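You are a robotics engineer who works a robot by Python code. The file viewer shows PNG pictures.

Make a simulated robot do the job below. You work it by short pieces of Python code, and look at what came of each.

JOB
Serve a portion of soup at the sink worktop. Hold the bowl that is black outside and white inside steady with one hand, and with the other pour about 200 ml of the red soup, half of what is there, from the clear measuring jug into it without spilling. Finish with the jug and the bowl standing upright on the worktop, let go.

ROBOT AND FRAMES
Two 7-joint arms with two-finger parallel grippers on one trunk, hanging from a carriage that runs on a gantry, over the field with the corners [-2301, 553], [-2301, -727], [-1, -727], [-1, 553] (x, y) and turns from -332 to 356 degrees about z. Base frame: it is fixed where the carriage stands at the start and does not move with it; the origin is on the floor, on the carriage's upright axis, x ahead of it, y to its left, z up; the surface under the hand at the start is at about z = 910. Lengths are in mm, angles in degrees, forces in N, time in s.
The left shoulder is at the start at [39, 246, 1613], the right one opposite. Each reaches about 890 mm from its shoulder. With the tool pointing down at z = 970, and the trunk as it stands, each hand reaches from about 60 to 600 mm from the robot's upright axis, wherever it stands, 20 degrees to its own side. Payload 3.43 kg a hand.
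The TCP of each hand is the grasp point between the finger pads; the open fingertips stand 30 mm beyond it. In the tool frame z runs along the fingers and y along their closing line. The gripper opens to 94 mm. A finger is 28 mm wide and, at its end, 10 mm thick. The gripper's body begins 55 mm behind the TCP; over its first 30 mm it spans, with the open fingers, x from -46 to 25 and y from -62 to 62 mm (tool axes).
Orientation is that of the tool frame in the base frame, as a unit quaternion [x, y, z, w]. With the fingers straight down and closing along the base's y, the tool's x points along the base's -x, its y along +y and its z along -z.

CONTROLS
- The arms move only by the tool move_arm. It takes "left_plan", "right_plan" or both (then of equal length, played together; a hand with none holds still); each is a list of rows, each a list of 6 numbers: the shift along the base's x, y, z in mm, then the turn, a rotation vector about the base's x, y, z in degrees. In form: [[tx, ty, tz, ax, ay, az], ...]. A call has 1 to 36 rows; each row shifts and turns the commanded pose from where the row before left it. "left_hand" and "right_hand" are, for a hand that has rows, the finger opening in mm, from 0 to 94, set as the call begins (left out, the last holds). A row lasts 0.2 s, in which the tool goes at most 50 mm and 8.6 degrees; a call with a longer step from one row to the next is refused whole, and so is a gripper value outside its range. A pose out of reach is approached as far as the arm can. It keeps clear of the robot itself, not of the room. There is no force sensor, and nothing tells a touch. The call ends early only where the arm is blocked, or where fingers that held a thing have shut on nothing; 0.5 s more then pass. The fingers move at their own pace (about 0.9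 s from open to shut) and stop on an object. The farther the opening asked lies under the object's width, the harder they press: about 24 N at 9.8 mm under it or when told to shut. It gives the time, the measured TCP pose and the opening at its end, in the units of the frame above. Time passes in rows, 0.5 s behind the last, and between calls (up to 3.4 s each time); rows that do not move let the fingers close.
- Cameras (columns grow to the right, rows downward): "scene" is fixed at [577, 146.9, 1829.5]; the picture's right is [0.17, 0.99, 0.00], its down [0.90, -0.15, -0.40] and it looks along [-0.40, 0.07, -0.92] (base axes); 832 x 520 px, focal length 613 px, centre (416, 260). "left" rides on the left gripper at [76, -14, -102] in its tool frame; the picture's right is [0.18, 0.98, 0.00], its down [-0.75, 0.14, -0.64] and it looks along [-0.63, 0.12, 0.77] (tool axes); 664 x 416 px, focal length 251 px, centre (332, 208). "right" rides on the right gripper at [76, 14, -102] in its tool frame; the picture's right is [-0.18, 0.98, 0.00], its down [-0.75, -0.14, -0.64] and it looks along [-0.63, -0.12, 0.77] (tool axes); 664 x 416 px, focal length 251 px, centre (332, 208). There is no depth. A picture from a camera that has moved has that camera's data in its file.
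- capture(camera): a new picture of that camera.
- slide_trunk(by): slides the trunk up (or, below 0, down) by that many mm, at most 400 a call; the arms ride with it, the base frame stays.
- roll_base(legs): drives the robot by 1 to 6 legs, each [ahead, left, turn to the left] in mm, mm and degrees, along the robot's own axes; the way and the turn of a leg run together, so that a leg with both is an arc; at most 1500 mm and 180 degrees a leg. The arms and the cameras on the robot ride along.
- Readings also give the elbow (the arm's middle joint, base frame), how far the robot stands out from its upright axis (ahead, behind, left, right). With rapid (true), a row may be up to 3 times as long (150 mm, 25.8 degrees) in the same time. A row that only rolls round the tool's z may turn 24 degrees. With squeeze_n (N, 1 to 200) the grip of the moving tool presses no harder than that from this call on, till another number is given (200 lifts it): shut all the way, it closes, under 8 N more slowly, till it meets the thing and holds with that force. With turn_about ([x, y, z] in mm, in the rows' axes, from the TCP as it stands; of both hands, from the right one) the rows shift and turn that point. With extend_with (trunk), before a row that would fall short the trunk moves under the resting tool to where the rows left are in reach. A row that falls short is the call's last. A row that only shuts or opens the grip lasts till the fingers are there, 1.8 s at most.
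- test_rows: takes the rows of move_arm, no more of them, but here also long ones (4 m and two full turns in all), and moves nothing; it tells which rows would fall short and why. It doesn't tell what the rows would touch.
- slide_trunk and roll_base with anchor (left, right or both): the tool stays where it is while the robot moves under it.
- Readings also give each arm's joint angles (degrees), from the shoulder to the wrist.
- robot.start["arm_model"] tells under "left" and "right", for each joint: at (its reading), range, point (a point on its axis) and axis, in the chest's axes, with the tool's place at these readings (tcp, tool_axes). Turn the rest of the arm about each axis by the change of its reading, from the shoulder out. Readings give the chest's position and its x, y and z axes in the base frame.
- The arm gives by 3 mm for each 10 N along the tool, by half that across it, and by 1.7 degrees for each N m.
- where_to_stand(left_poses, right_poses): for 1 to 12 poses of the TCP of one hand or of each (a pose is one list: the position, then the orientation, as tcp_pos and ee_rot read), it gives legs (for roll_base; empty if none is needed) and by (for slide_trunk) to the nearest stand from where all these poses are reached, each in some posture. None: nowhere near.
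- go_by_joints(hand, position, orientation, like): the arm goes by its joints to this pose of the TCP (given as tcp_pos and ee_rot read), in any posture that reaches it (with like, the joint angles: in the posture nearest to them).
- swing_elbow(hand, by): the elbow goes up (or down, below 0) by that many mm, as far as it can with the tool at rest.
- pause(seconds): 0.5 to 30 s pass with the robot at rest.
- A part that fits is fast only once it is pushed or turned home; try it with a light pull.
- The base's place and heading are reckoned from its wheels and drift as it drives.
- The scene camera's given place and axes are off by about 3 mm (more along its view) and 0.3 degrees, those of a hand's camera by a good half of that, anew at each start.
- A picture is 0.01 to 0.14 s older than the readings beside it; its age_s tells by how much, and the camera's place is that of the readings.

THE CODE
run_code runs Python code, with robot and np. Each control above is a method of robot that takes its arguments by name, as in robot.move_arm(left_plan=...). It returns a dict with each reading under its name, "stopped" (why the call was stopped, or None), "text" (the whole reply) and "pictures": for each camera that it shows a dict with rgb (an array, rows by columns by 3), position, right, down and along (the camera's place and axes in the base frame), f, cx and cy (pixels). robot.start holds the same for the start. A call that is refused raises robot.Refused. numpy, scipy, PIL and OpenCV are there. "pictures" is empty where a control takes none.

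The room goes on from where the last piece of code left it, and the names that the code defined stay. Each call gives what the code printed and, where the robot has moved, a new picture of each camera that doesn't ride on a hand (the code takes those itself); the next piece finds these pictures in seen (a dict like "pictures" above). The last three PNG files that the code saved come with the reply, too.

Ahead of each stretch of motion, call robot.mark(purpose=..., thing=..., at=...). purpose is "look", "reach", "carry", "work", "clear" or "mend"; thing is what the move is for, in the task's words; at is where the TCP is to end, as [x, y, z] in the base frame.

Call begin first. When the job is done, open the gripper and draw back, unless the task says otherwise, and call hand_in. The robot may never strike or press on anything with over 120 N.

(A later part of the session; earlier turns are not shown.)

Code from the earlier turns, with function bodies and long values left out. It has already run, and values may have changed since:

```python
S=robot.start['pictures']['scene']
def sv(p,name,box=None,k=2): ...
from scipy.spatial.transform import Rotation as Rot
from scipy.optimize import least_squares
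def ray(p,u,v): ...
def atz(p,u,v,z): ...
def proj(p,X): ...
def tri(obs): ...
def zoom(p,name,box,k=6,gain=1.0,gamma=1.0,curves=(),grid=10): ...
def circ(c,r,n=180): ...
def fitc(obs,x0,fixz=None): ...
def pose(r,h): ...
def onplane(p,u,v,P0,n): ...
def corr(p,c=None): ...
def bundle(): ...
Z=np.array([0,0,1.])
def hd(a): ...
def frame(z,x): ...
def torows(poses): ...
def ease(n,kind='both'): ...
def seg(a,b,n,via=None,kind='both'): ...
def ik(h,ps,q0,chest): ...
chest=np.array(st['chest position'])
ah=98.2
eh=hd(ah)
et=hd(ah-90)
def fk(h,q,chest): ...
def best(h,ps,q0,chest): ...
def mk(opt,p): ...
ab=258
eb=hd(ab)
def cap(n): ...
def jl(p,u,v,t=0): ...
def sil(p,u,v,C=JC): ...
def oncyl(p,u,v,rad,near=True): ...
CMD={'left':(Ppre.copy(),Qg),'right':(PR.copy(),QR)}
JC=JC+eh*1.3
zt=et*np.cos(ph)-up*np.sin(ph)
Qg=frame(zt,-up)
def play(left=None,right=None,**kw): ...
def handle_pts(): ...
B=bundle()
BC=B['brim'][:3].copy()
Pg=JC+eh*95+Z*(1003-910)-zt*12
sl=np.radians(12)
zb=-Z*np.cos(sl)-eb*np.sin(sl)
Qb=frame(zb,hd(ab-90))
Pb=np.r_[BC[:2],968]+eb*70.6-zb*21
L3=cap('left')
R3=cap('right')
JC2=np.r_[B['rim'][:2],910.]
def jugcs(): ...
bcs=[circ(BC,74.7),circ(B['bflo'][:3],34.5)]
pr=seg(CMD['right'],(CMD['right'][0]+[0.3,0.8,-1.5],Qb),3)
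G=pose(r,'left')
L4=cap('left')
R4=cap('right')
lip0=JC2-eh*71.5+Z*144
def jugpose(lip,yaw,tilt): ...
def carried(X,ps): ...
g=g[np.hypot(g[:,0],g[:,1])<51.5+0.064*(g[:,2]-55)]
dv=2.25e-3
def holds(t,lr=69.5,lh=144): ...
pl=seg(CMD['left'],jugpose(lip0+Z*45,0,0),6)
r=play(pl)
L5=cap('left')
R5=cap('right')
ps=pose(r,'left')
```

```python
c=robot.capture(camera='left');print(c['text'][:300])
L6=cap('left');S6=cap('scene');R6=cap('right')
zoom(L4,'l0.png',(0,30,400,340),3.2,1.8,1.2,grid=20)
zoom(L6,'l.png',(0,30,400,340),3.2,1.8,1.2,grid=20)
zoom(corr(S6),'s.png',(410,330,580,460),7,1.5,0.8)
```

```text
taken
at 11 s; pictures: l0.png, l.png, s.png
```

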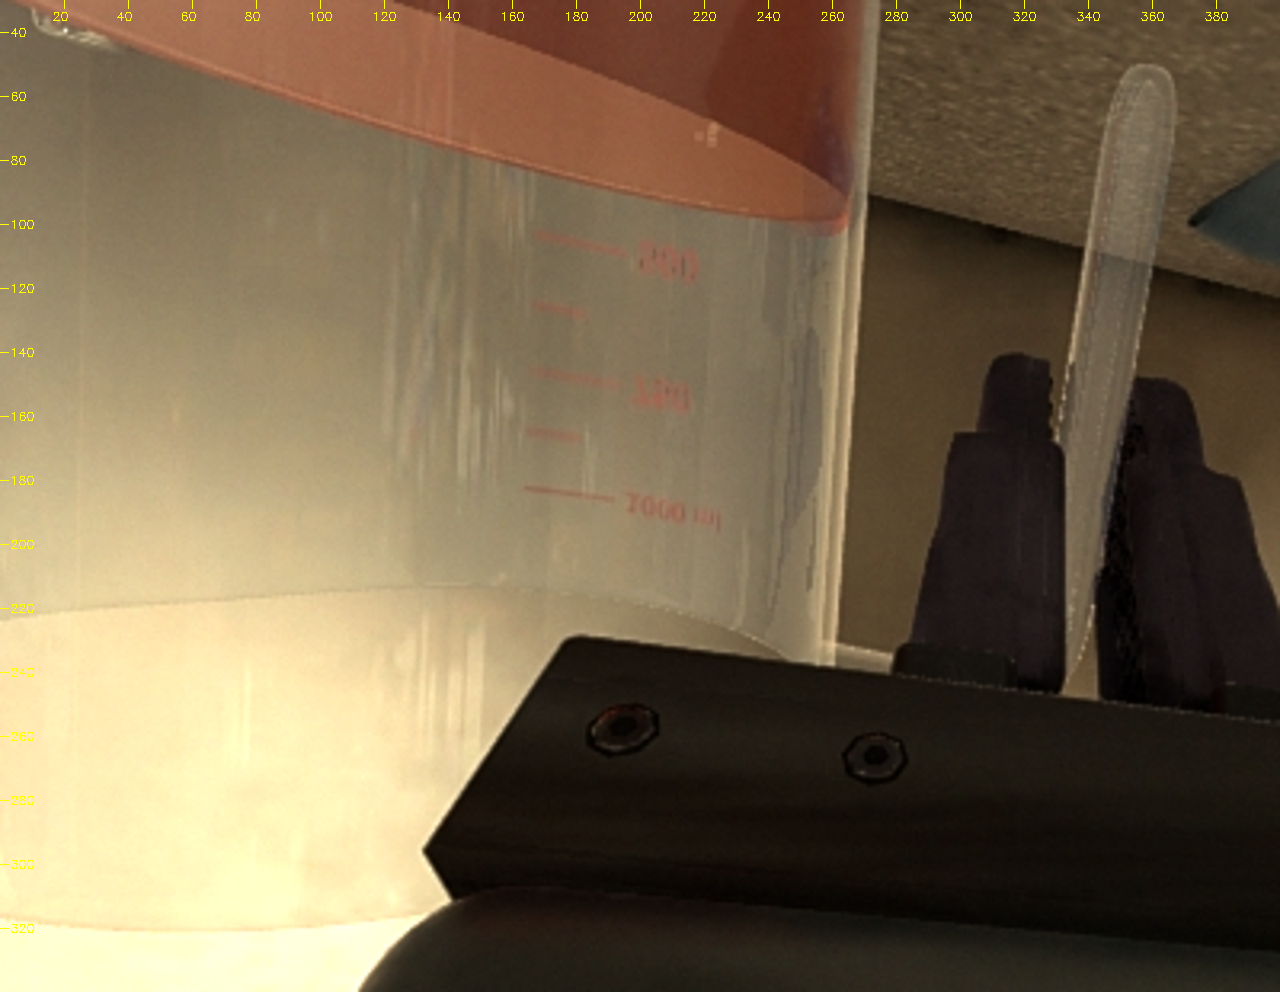

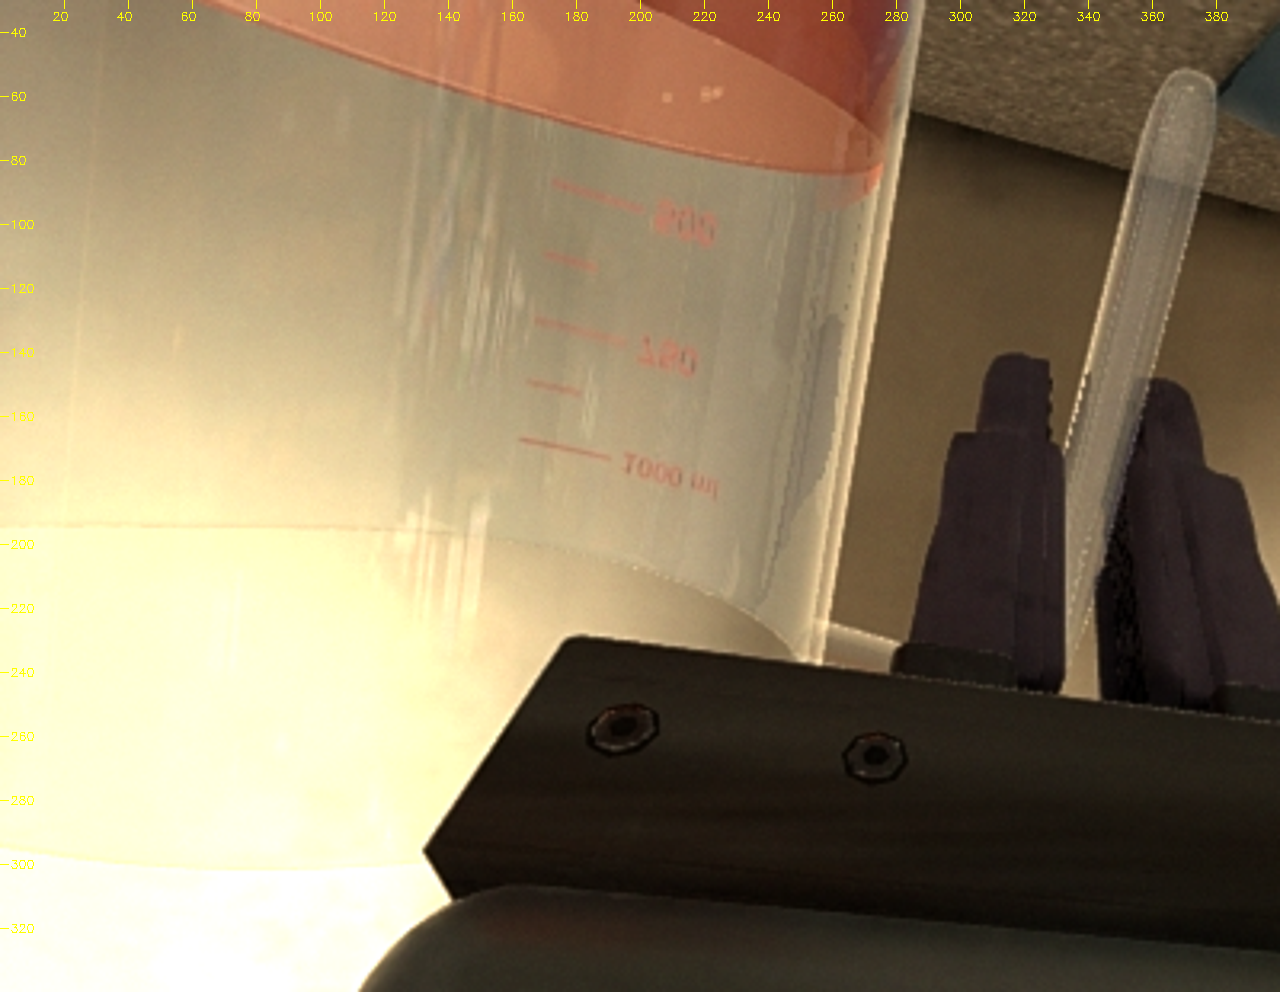

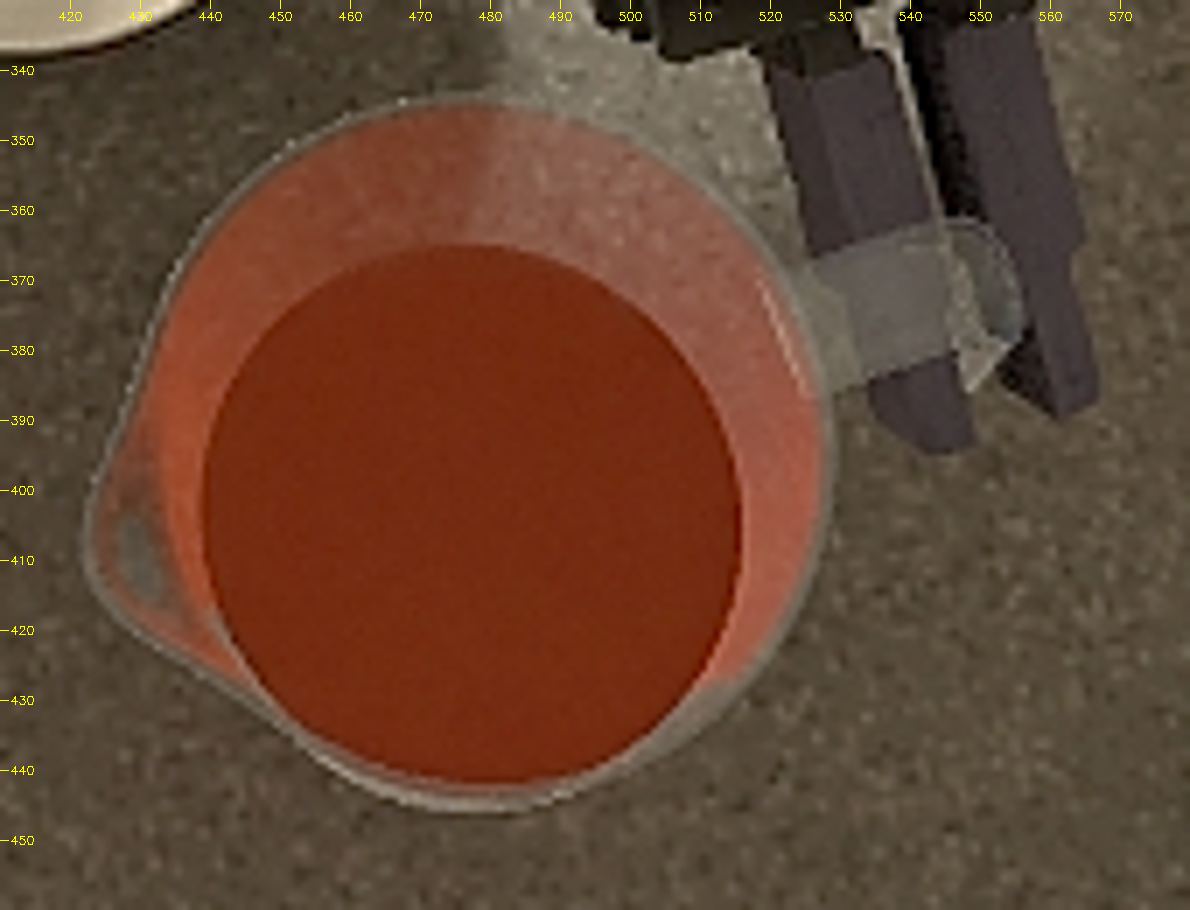

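```python
JC=JC2.copy()
# camera fixed in the tool frame, as at the grasp
L4c=corr(L4)
def onwall(p,u,v,near=False):
    rad=57
    for _ in range(3):
        X=oncyl(p,u,v,rad,near);rad=54.5+0.064*(X[2]-965)
    return X
F0={'500a':(167,102.7),'500b':(196,109.7),'750a':(165.5,145.5),'750b':(193.5,150.5),'1000a':(163.7,182.5),'1000b':(192,185.8),'ml':(224.5,192.5)}
F={k:onwall(L4c,*v) for k,v in F0.items()}
F['hend']=onplane(L4c,359,50,JC-et*5,et)
print({k:np.round(v,1) for k,v in F.items()})
rim0=[(20,221.5),(80,215.8),(140,212.7),(200,219),(240,233),(20,318.5),(70,321),(120,317.5)]
rimfit,_=fitc([(L4c,rim0)],[441,253,1054,59.5],fixz=1054.3);print(rimfit,_)
sil0=[sil(L4c,u,v,JC) for u,v in [(274,32),(268,130),(261,236)]];print(sil0)
piv=JC+eh*95+Z*93
def inhand(x,X): return piv+x[:3]+Rot.from_rotvec(np.radians(x[3]*et+x[4]*eh+x[5]*Z)).apply(np.asarray(X)-piv)
def fitjug(feat,rim):
    C=circ(rimfit[:3],rimfit[3],3000)
    def res(x):
        o=[]
        for k,uv in feat.items(): o+=list(proj(L4c,inhand(x,F[k]))-uv)
        q=proj(L4c,inhand(x,C))
        for uv in rim:
            i=np.argmin(((q-uv)**2).sum(1));t=q[(i+1)%len(q)]-q[i];t/=np.linalg.norm(t);d=uv-q[i];o.append(d[0]*t[1]-d[1]*t[0])
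        return np.r_[o,x[:3]/3]
    s=least_squares(res,np.zeros(6));print('in hand',np.round(s.x,2),'rms',np.sqrt(np.mean(s.fun**2)));return s.x
IH=fitjug({'500a':(172.5,86.8),'500b':(201.5,95.7),'750a':(167,129.8),'750b':(195.5,137.5),'1000a':(162,167),'1000b':(190.7,173),'ml':(223.5,183),'hend':(372,51.7)},
 [(20,195),(80,194),(140,196.5),(200,207.5),(240,227),(20,298),(70,302),(120,301)])
def jugstate(ps,x):
    f=lambda X:carried(inhand(x,X),ps)
    ax=f(JC+Z)-f(JC);sp=f(JC-eh)-f(JC)
    return dict(lip=np.round(f(lip0),1),tilt=round(float(np.degrees(np.arccos(ax[2]))),2),az=round(float(np.degrees(np.arctan2(ax[1],ax[0]))),1),side=round(float(np.degrees(np.arcsin((f(JC+et)-f(JC))[2]))),2),low=np.round(min(f(circ(JC,51)),key=lambda a:a[2]),1))
print(jugstate(ps,IH))
def jp(lip,yaw,tilt,x=None):
    x=IH if x is None else x
    Ri=Rot.from_rotvec(np.radians(x[3]*et+x[4]*eh+x[5]*Z))
    Rr=Rot.from_rotvec(Z*np.radians(yaw))*Rot.from_rotvec(et*np.radians(tilt))*Ri.inv()
    return lip+Rr.apply(G[0]-inhand(x,lip0)),Rr*G[1]
body=np.concatenate([circ(JC+Z*h,51+0.064*h,60) for h in np.arange(0,145,4)])
def clear(ps,x=None):
    X=carried(inhand(IH if x is None else x,body),ps)
    return round(float(np.min(np.hypot(np.hypot(*(X-BC)[:,:2].T)-73,X[:,2]-BC[2])))-2,1),round(float(X[:,2].min()),1)
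for yaw in (-25,-35):
    lp=BC+hd(ah+yaw)*24+Z*42
    end=jp(lp,yaw,46)
    pl=seg(CMD['left'],end,4,kind='lin')+[jp(lp-Z*6,yaw,56),jp(lp-Z*12,yaw,68)]
    print(yaw,end[0],[clear(p) for p in pl],robot.test_rows(left_plan=torows(pl))['text'])
    print(np.round(ik('left',pl,r['left_joint angles'],chest)[-1][0]))
```

```text
{'500a': array([495.5, 242.4, 976.5]), '500b': array([496.3, 259.6, 977. ]), '750a': array([ 497.3,  242.2, 1004.4]), '750b': array([ 498. ,  259.4, 1004.5]), '1000a': array([ 498.9,  241.7, 1030.7]), '1000b': array([ 499.7,  259.8, 1030.3]), 'ml': array([ 491.6,  283.5, 1030.1]), 'hend': array([423.1, 344.6, 939.5])}
[ 441.6  249.7 1054.3   59.4] 2.26
[array([ 52.3, 935.5]), array([ 55.7, 982.2]), array([  59.8, 1041.5])]
in hand [ 0.02  1.05 -0.47  4.76  0.76 -0.45] rms 0.782669973145158
{'lip': array([ 451.3,  180. , 1083.1]), 'tilt': 5.15, 'az': -71.2, 'side': -1.01, 'low': array([454.7, 214.9, 941.4])}
-25 [ 295.06959765  368.05369838 1108.92570988] [(64.6, 942.5), (35.6, 934.1), (14.8, 929.5), (6.0, 929.5), (9.6, 934.8), (15.6, 950.6), (22.4, 973.2)] every row is in reach
[-37.  44. -41. 110.  61.   4. -32.]
-35 [ 323.69792407  358.58418687 1108.92570988] [(64.6, 942.5), (38.4, 934.3), (18.8, 929.7), (8.9, 929.6), (9.6, 934.8), (15.6, 950.6), (22.4, 973.2)] every row is in reach
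[-34.  51. -42. 109.  54.   6. -28.]
at 11 s; pictures: scene
```

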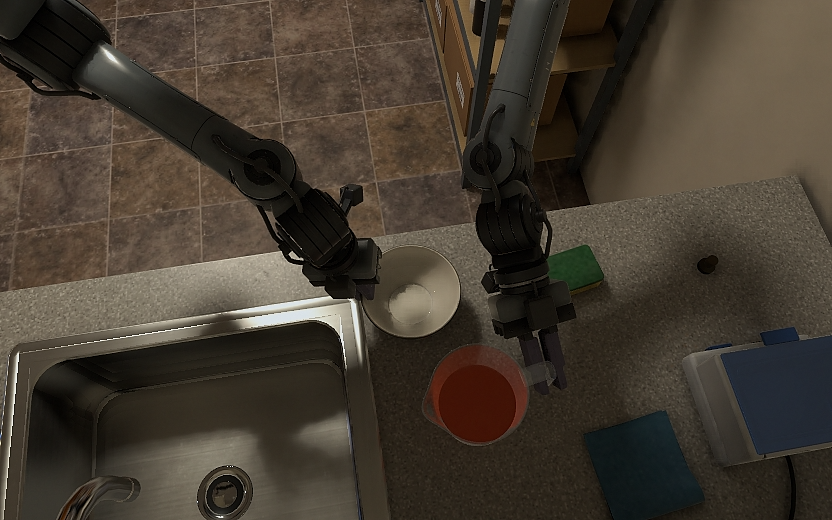

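```python
YAW=-32;ep=hd(ah+YAW)
end=jp(BC+ep*31+Z*55,YAW,44)
pl=seg(CMD['left'],end,14,via=[(CMD['left'][0]+end[0])/2+Z*22+ep*14])
print([clear(p) for p in pl])
assert min(clear(p)[0] for p in pl)>12
robot.mark(purpose='carry',thing='clear measuring jug',at=[float(v) for v in end[0]])
r=play(pl);ps=pose(r,'left')
L7=cap('left');R7=cap('right');S7=cap('scene')
print(jugstate(ps,IH))
zoom(L7,'l.png',(0,0,400,340),3,1.6,1.2,grid=20)
zoom(corr(R7),'r.png',(300,0,664,416),2.6,1.0,1,bcs,grid=20)
zoom(corr(S7),'s.png',(340,200,580,380),5,1.4,0.8,[carried(inhand(IH,c),ps) for c in (jugcs()[0],jugcs()[2],lip0[None])],grid=20)
```

```text
[(64.6, 942.5), (63.0, 942.9), (59.1, 943.6), (53.5, 944.5), (46.9, 945.3), (41.3, 945.8), (36.6, 946.0), (32.8, 946.1), (29.6, 945.9), (27.2, 945.6), (25.3, 945.1), (23.6, 944.6), (22.6, 944.2), (21.9, 943.9), (21.7, 943.7)]
t 14.4 stopped None
left [ 318.1  371.3 1116.8] err [-1.2  0.2  0.1] [-0.18 -0.15 -0.19] open 13.9 [-35.1, 57.4, -35.2, 104.7, 42.9, 2.8, 4.6] [-55.2, 520.8, 1437.4]
{'lip': array([ 266.3,  228.2, 1033.5]), 'tilt': 43.89, 'az': -114.2, 'side': 0.21, 'low': array([313. , 332.8, 943.9])}
at 14 s; pictures: scene, l.png, r.png, s.png
```

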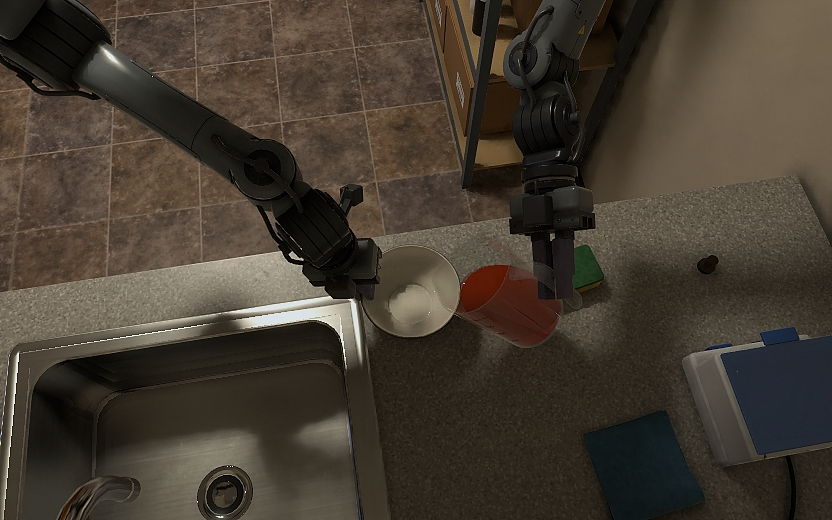

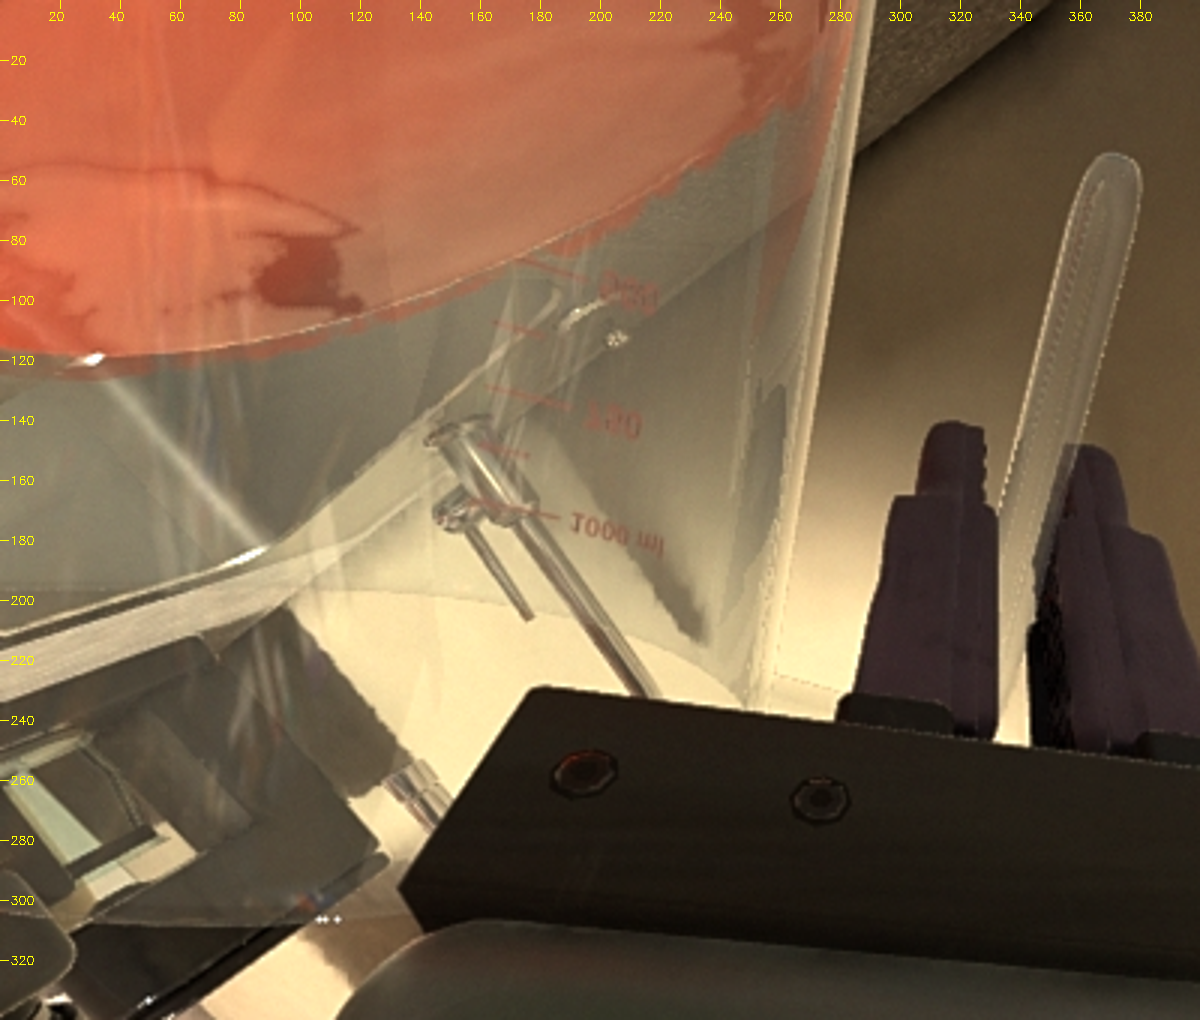

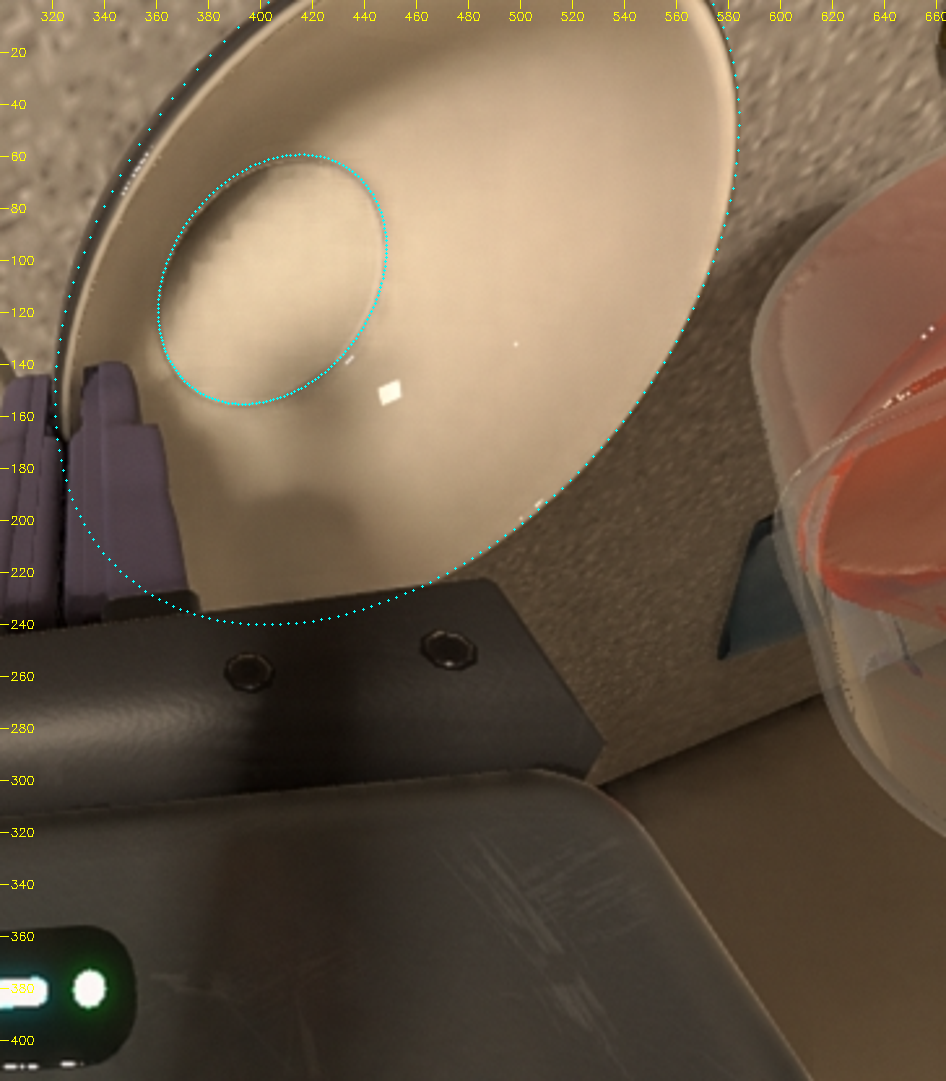

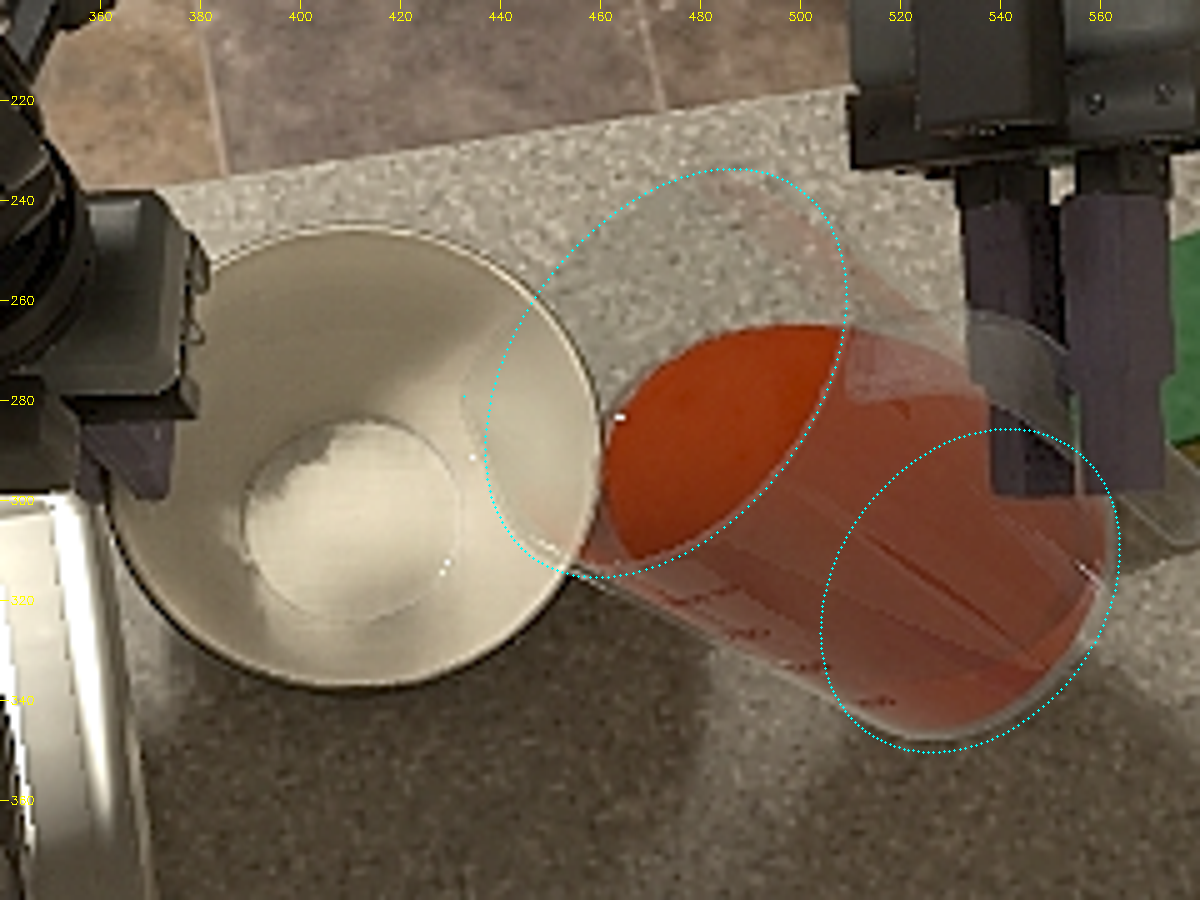

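```python
IH=fitjug({'500b':(195.5,93.7),'750a':(162,128.7),'750b':(190,135.5),'1000a':(157.5,166.7),'1000b':(186.3,172.5),'ml':(220,183),'hend':(372,51)},
 [(20,196.5),(110,196.5),(140,198),(200,208.5),(240,228.5),(20,305),(70,308.7),(120,306.5)])
print(jugstate(ps,IH))
a=CMD['left'];m=jp(BC+ep*27+Z*45,YAW,50.5);e=jp(BC+ep*25+Z*36,YAW,59)
pl=seg(a,m,5,kind='lin')+seg(m,e,16,kind='lin')[1:]
print([clear(p) for p in pl[::3]])
robot.mark(purpose='work',thing='red soup',at=[float(v) for v in e[0]])
r=play(pl);ps=pose(r,'left')
def look():
    global Ln,Rn,Sn
    Ln=cap('left');Rn=cap('right');Sn=cap('scene')
    print(jugstate(ps,IH))
    zoom(Ln,'l.png',(0,0,400,340),3,1.6,1.2,grid=20)
    zoom(Rn,'r.png',(300,0,664,300),3.4,1.0,1,grid=20)
    zoom(Sn,'s.png',(340,200,580,380),5,1.4,0.8,grid=20)
look()
```

```text
in hand [ 0.79  1.33 -0.97  4.38  1.12 -2.62] rms 1.0296117324535496
{'lip': array([ 261.4,  230.3, 1034.3]), 'tilt': 43.53, 'az': -113.8, 'side': -1.5, 'low': array([309.6, 333.7, 944. ])}
[(21.8, 943.8), (19.9, 945.6), (18.9, 947.8), (18.8, 949.5), (18.7, 951.3), (18.8, 953.2), (19.0, 955.3), (19.3, 957.5)]
t 18.9 stopped None
left [ 304.8  340.9 1134.1] err [-0.2  0.1  0.3] [-0.12 -0.12  0.22] open 13.8 [-35.4, 50.2, -38.5, 106.6, 52.8, 5.2, -16.6] [-73.3, 491.6, 1410.7]
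{'lip': array([ 265.8,  222.3, 1014.5]), 'tilt': 58.93, 'az': -113.7, 'side': 0.16, 'low': array([319.4, 345. , 957.8])}
at 19 s; pictures: scene, l.png, r.png, s.png
```

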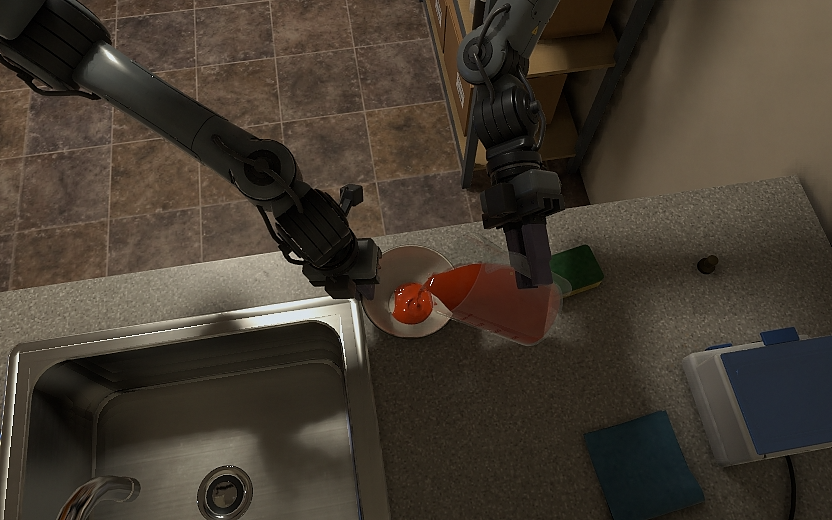

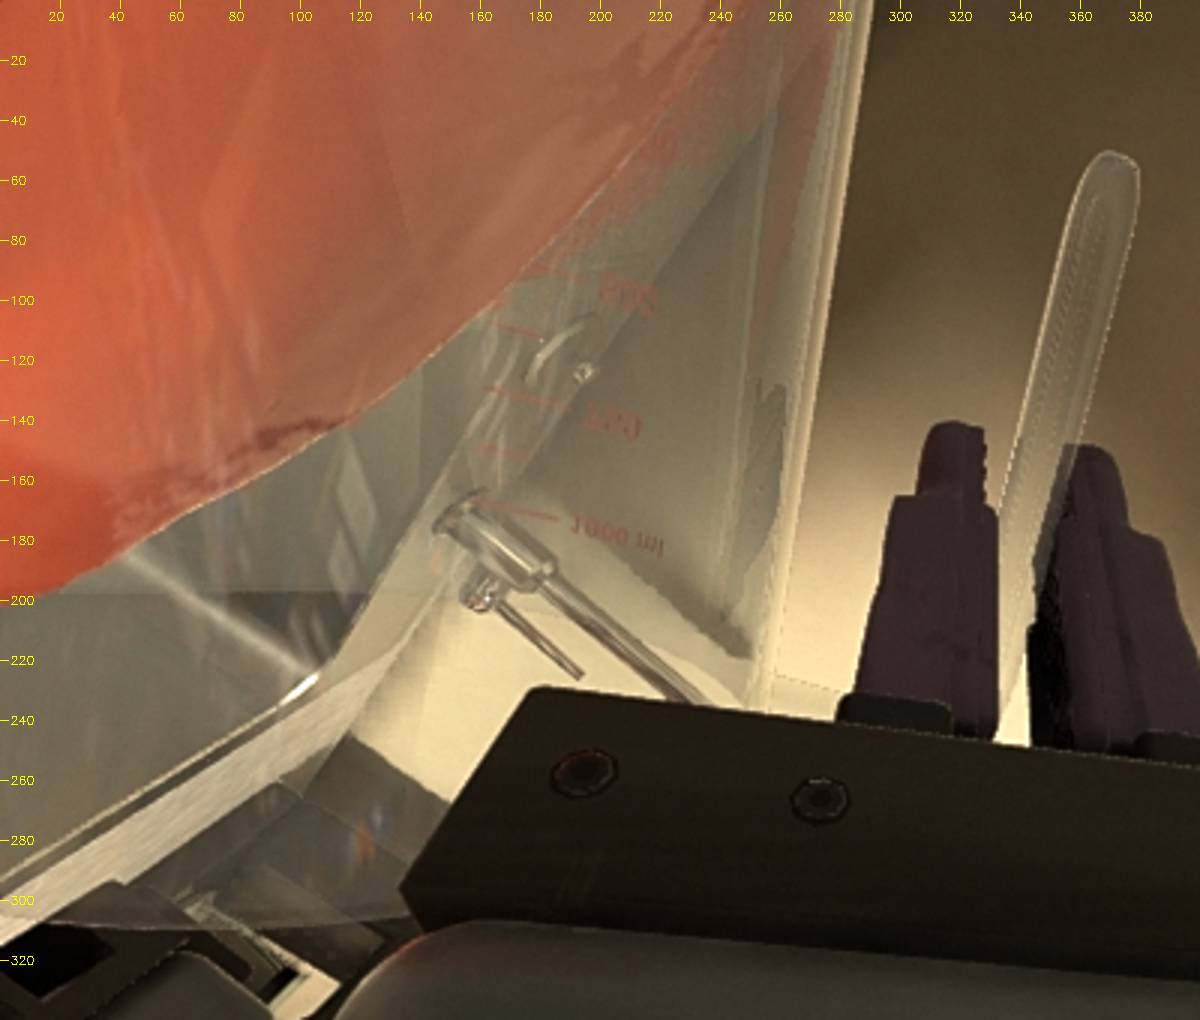

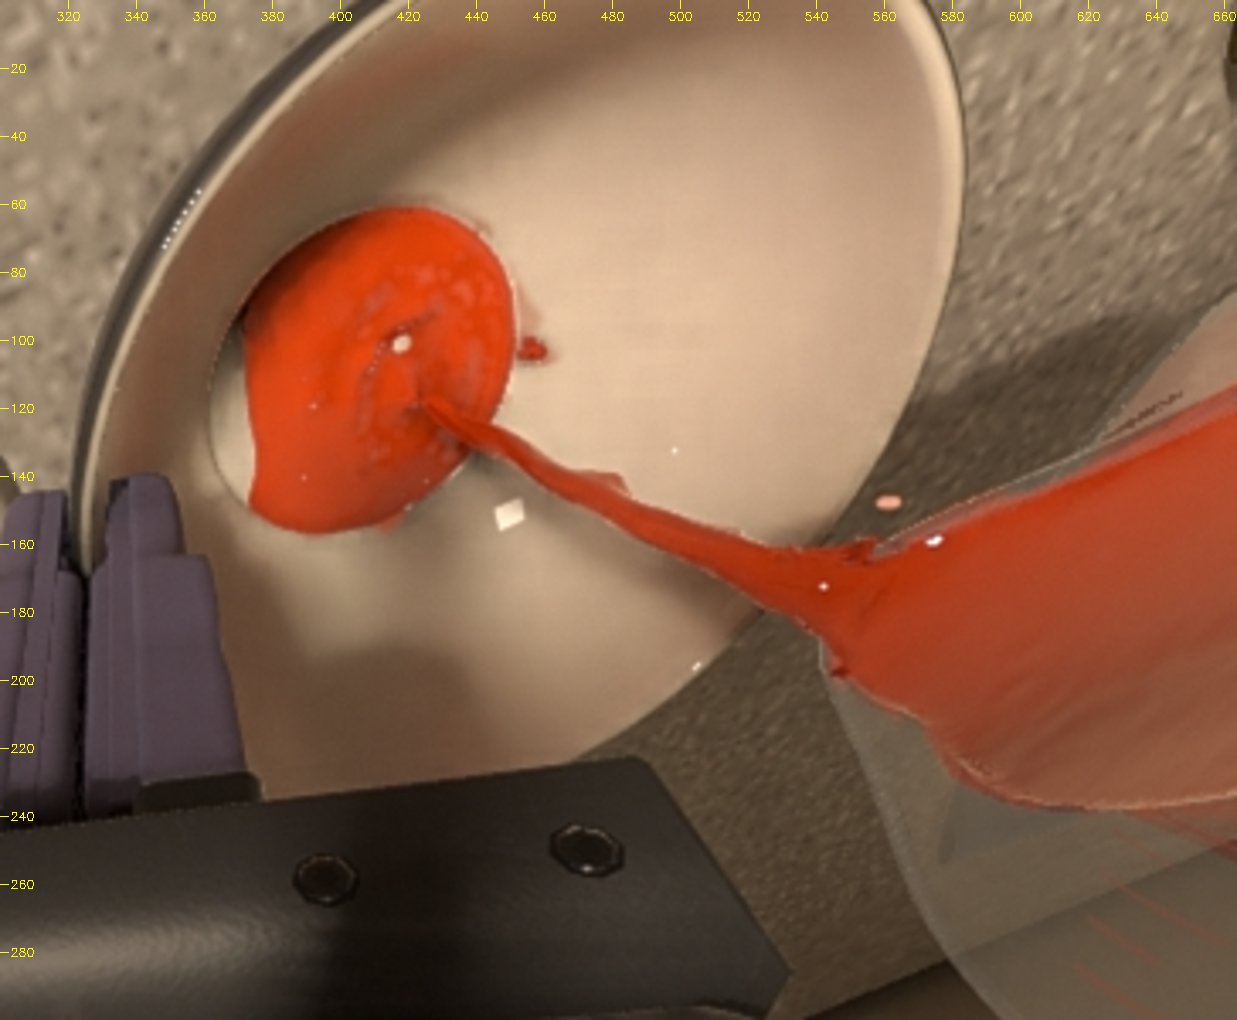

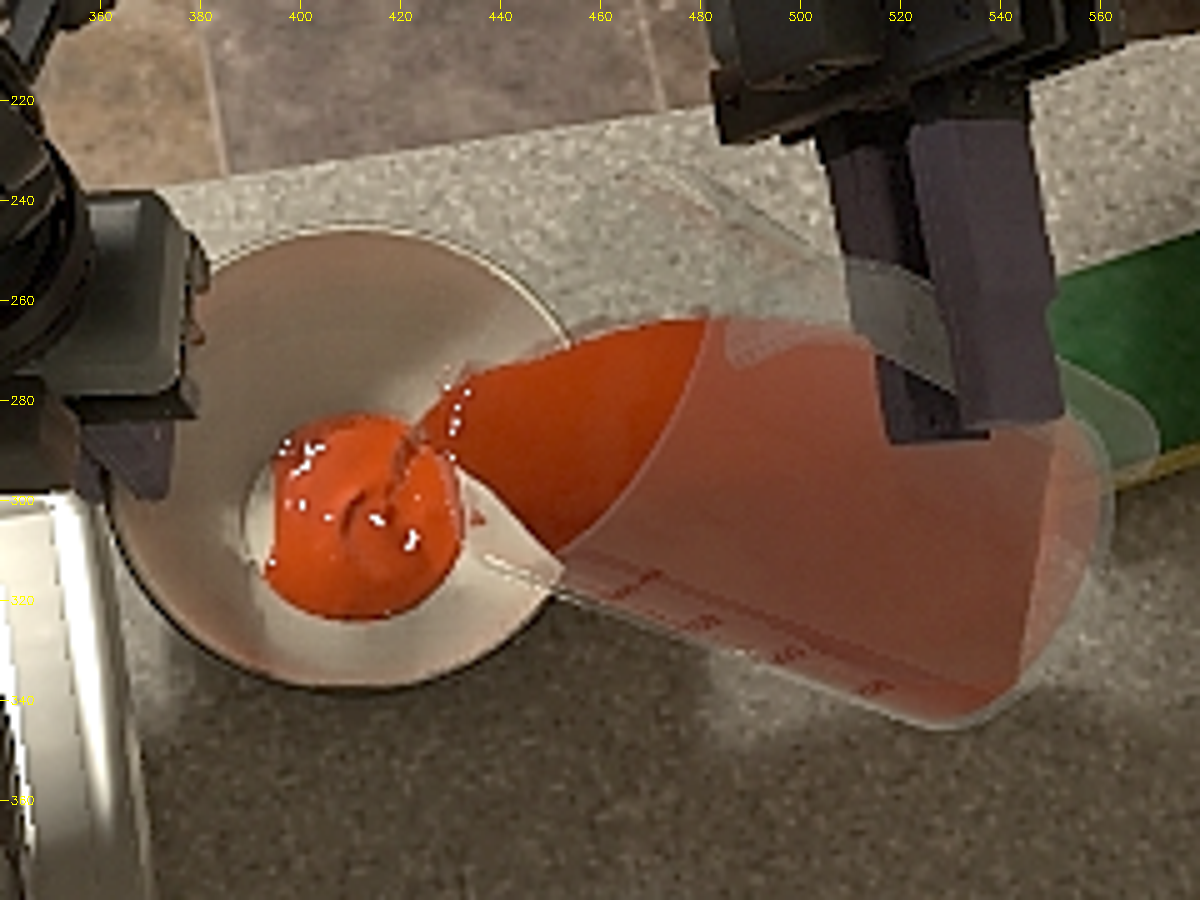

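```python
GJ=JC+np.outer(g[:,0],-eh)+np.outer(g[:,1],et)+np.outer(g[:,2],Z)
def volume(edge,ps,x=None):
    x=IH if x is None else x
    Ri=Rot.from_rotvec(np.radians(x[3]*et+x[4]*eh+x[5]*Z))
    cam=dict(L4c);cam['position']=piv+Ri.inv().apply(L4c['position']-piv-x[:3])
    for k in ('right','down','along'): cam[k]=Ri.inv().apply(L4c[k])
    zs=np.sort(carried(inhand(x,GJ),ps)[:,2]);o=[]
    for u,v in edge:
        rad=54
        for _ in range(4):
            X=oncyl(cam,u,v,rad,False);rad=51.5+0.064*(X[2]-965)
        z=carried(inhand(x,X),ps)[2];o.append((round(float(z),1),round(np.searchsorted(zs,z)*dv)))
    return o
print(volume([(80,57.5),(120,70),(160,81),(200,91),(240,98)],G,np.zeros(6)))
print(volume([(0,118),(60,118),(100,110),(140,98),(180,83),(220,61),(235,52)],a))
print(volume([(0,202),(40,184),(80,163),(120,138),(160,104),(200,63),(230,22)],ps))
look()
```

```text
[(965.0, 398), (964.9, 398), (964.8, 398), (965.1, 406), (965.2, 406)]
[(1015.7, 379), (1015.6, 378), (1015.3, 374), (1015.3, 375), (1016.3, 387), (1017.2, 396), (1018.2, 408)]
[(1025.7, 391), (1024.5, 374), (1024.6, 375), (1025.6, 389), (1025.9, 393), (1026.3, 398), (1025.0, 380)]
{'lip': array([ 265.8,  222.3, 1014.5]), 'tilt': 58.93, 'az': -113.7, 'side': 0.16, 'low': array([319.4, 345. , 957.8])}
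at 22 s; pictures: l.png, r.png, s.png
```

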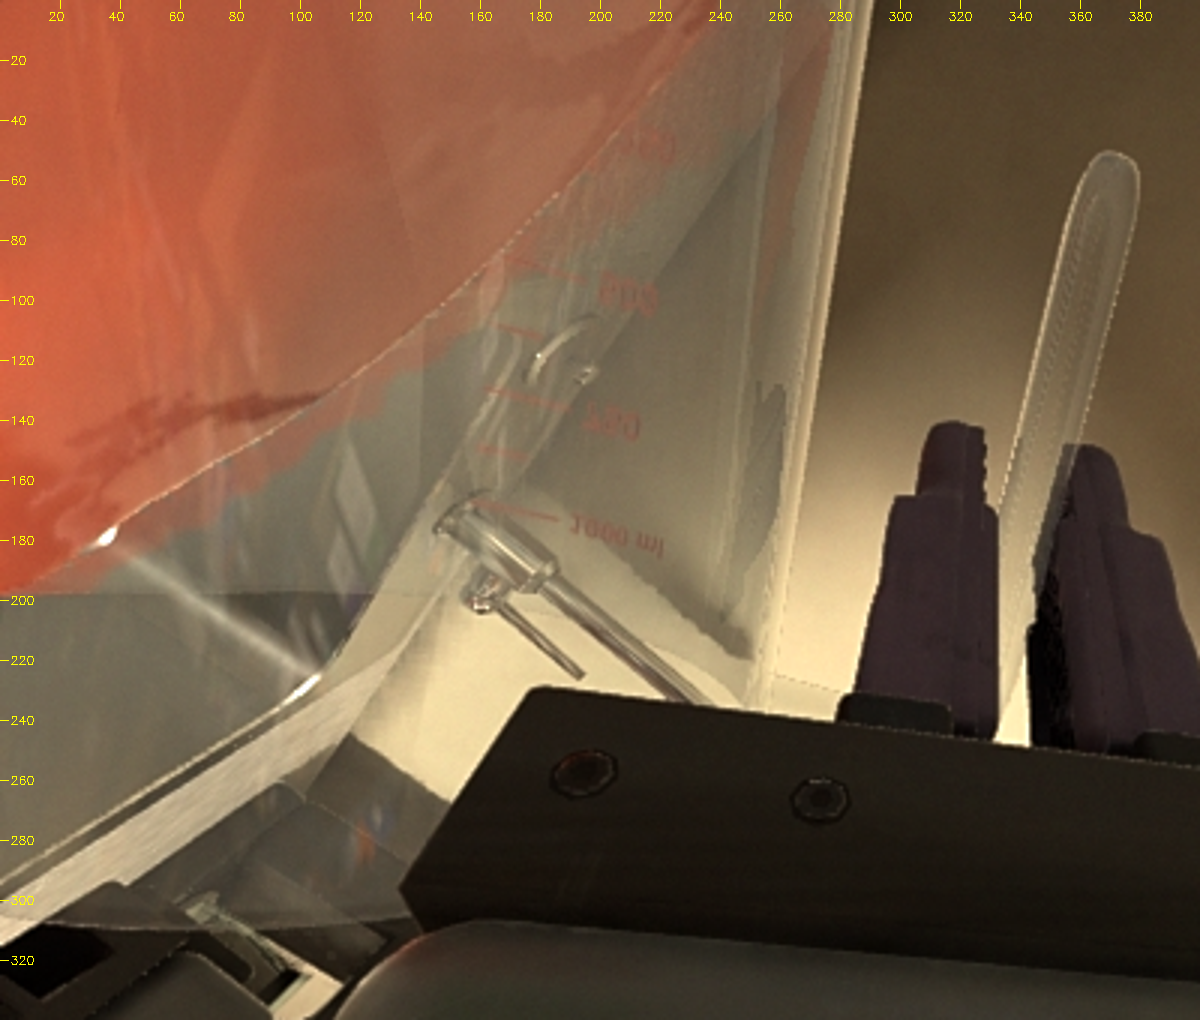

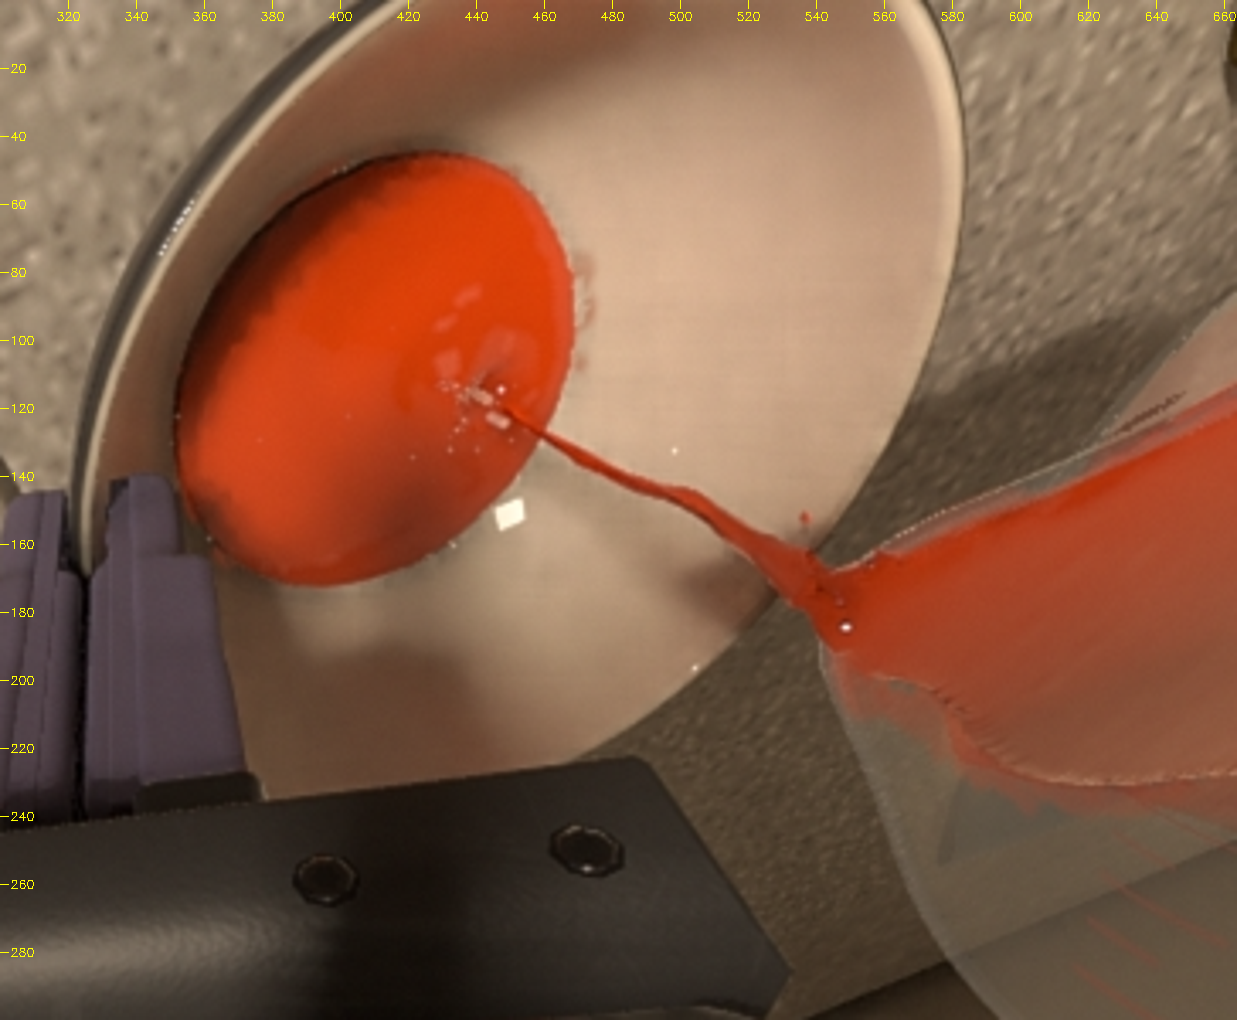

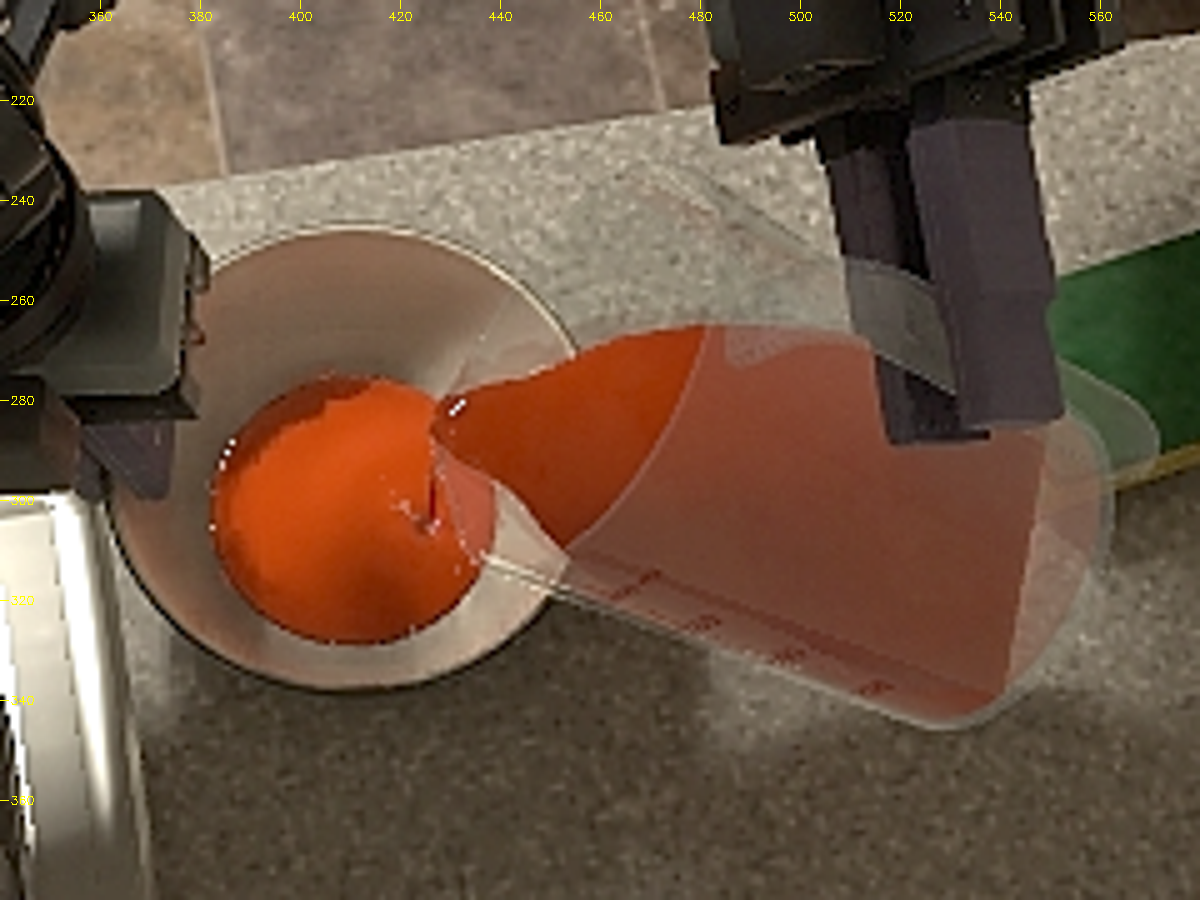

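```python
R4c=corr(R4)
def redness(p):
    im=np.asarray(p['rgb']).astype(np.float32);return (im[...,0]-im[...,1])/(im[...,0]+im[...,1]+1)
from scipy.ndimage import map_coordinates
def edgepts(p,cam,azs,z,thr=0.33):
    rd=redness(p);o=[]
    for a_ in azs:
        rr=np.arange(28,73,0.2);uv=proj(cam,np.r_[BC[:2],z]+np.outer(rr,hd(a_)))
        val=map_coordinates(rd,[uv[:,1]-.5,uv[:,0]-.5],order=1);idx=np.where(val>thr)[0]
        if len(idx) and idx[-1]<len(rr)-2 and uv[idx[-1],1]>2: o.append(tuple(uv[idx[-1]]))
    return o
def level(Rp,Sp,z=930):
    for _ in range(2):
        oR=edgepts(Rp,R4c,range(95,235,7),z);oR+=edgepts(Rp,R4c,range(-20,15,7),z)
        oS=edgepts(Sp,corr(S),list(range(160,215,8))+list(range(290,375,8)),z)
        f,e=fitc([(R4c,oR),(corr(S),oS)],[255,199,z,45]);z=f[2]
    return f,e
LV=[level(Rn,Sn)];print(LV, volume([(0,198),(40,176),(80,150),(120,125),(160,90.5),(200,47),(225,15)],ps))
e=jp(BC+ep*25+Z*30,YAW,65)
pl=seg(CMD['left'],e,12,kind='lin');print(clear(e))
r=play(pl);ps=pose(r,'left')
look();LV.append(level(Rn,Sn));print(LV[-1])
```

```text
[(array([256.7, 201.1, 924.4,  45.5]), 1.42)] [(1024.8, 378), (1022.4, 345), (1020.8, 325), (1021.5, 334), (1021.4, 333), (1020.8, 325), (1020.4, 320)]
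(19.8, 965.8)
t 28.4 stopped None
left [ 297.8  329.5 1139.7] err [-1.9  0.8 -0.4] [-0.3   0.45  0.06] open 13.8 [-35.4, 48.2, -40.0, 107.4, 55.5, 6.3, -24.5] [-81.6, 483.1, 1402.7]
{'lip': array([ 262.5,  222.6, 1008.5]), 'tilt': 64.55, 'az': -113.6, 'side': -0.29, 'low': array([318.1, 349.9, 965.1])}
(array([257.4, 201.3, 931.1,  54.2]), 1.75)
at 28 s; pictures: scene, l.png, r.png, s.png
```

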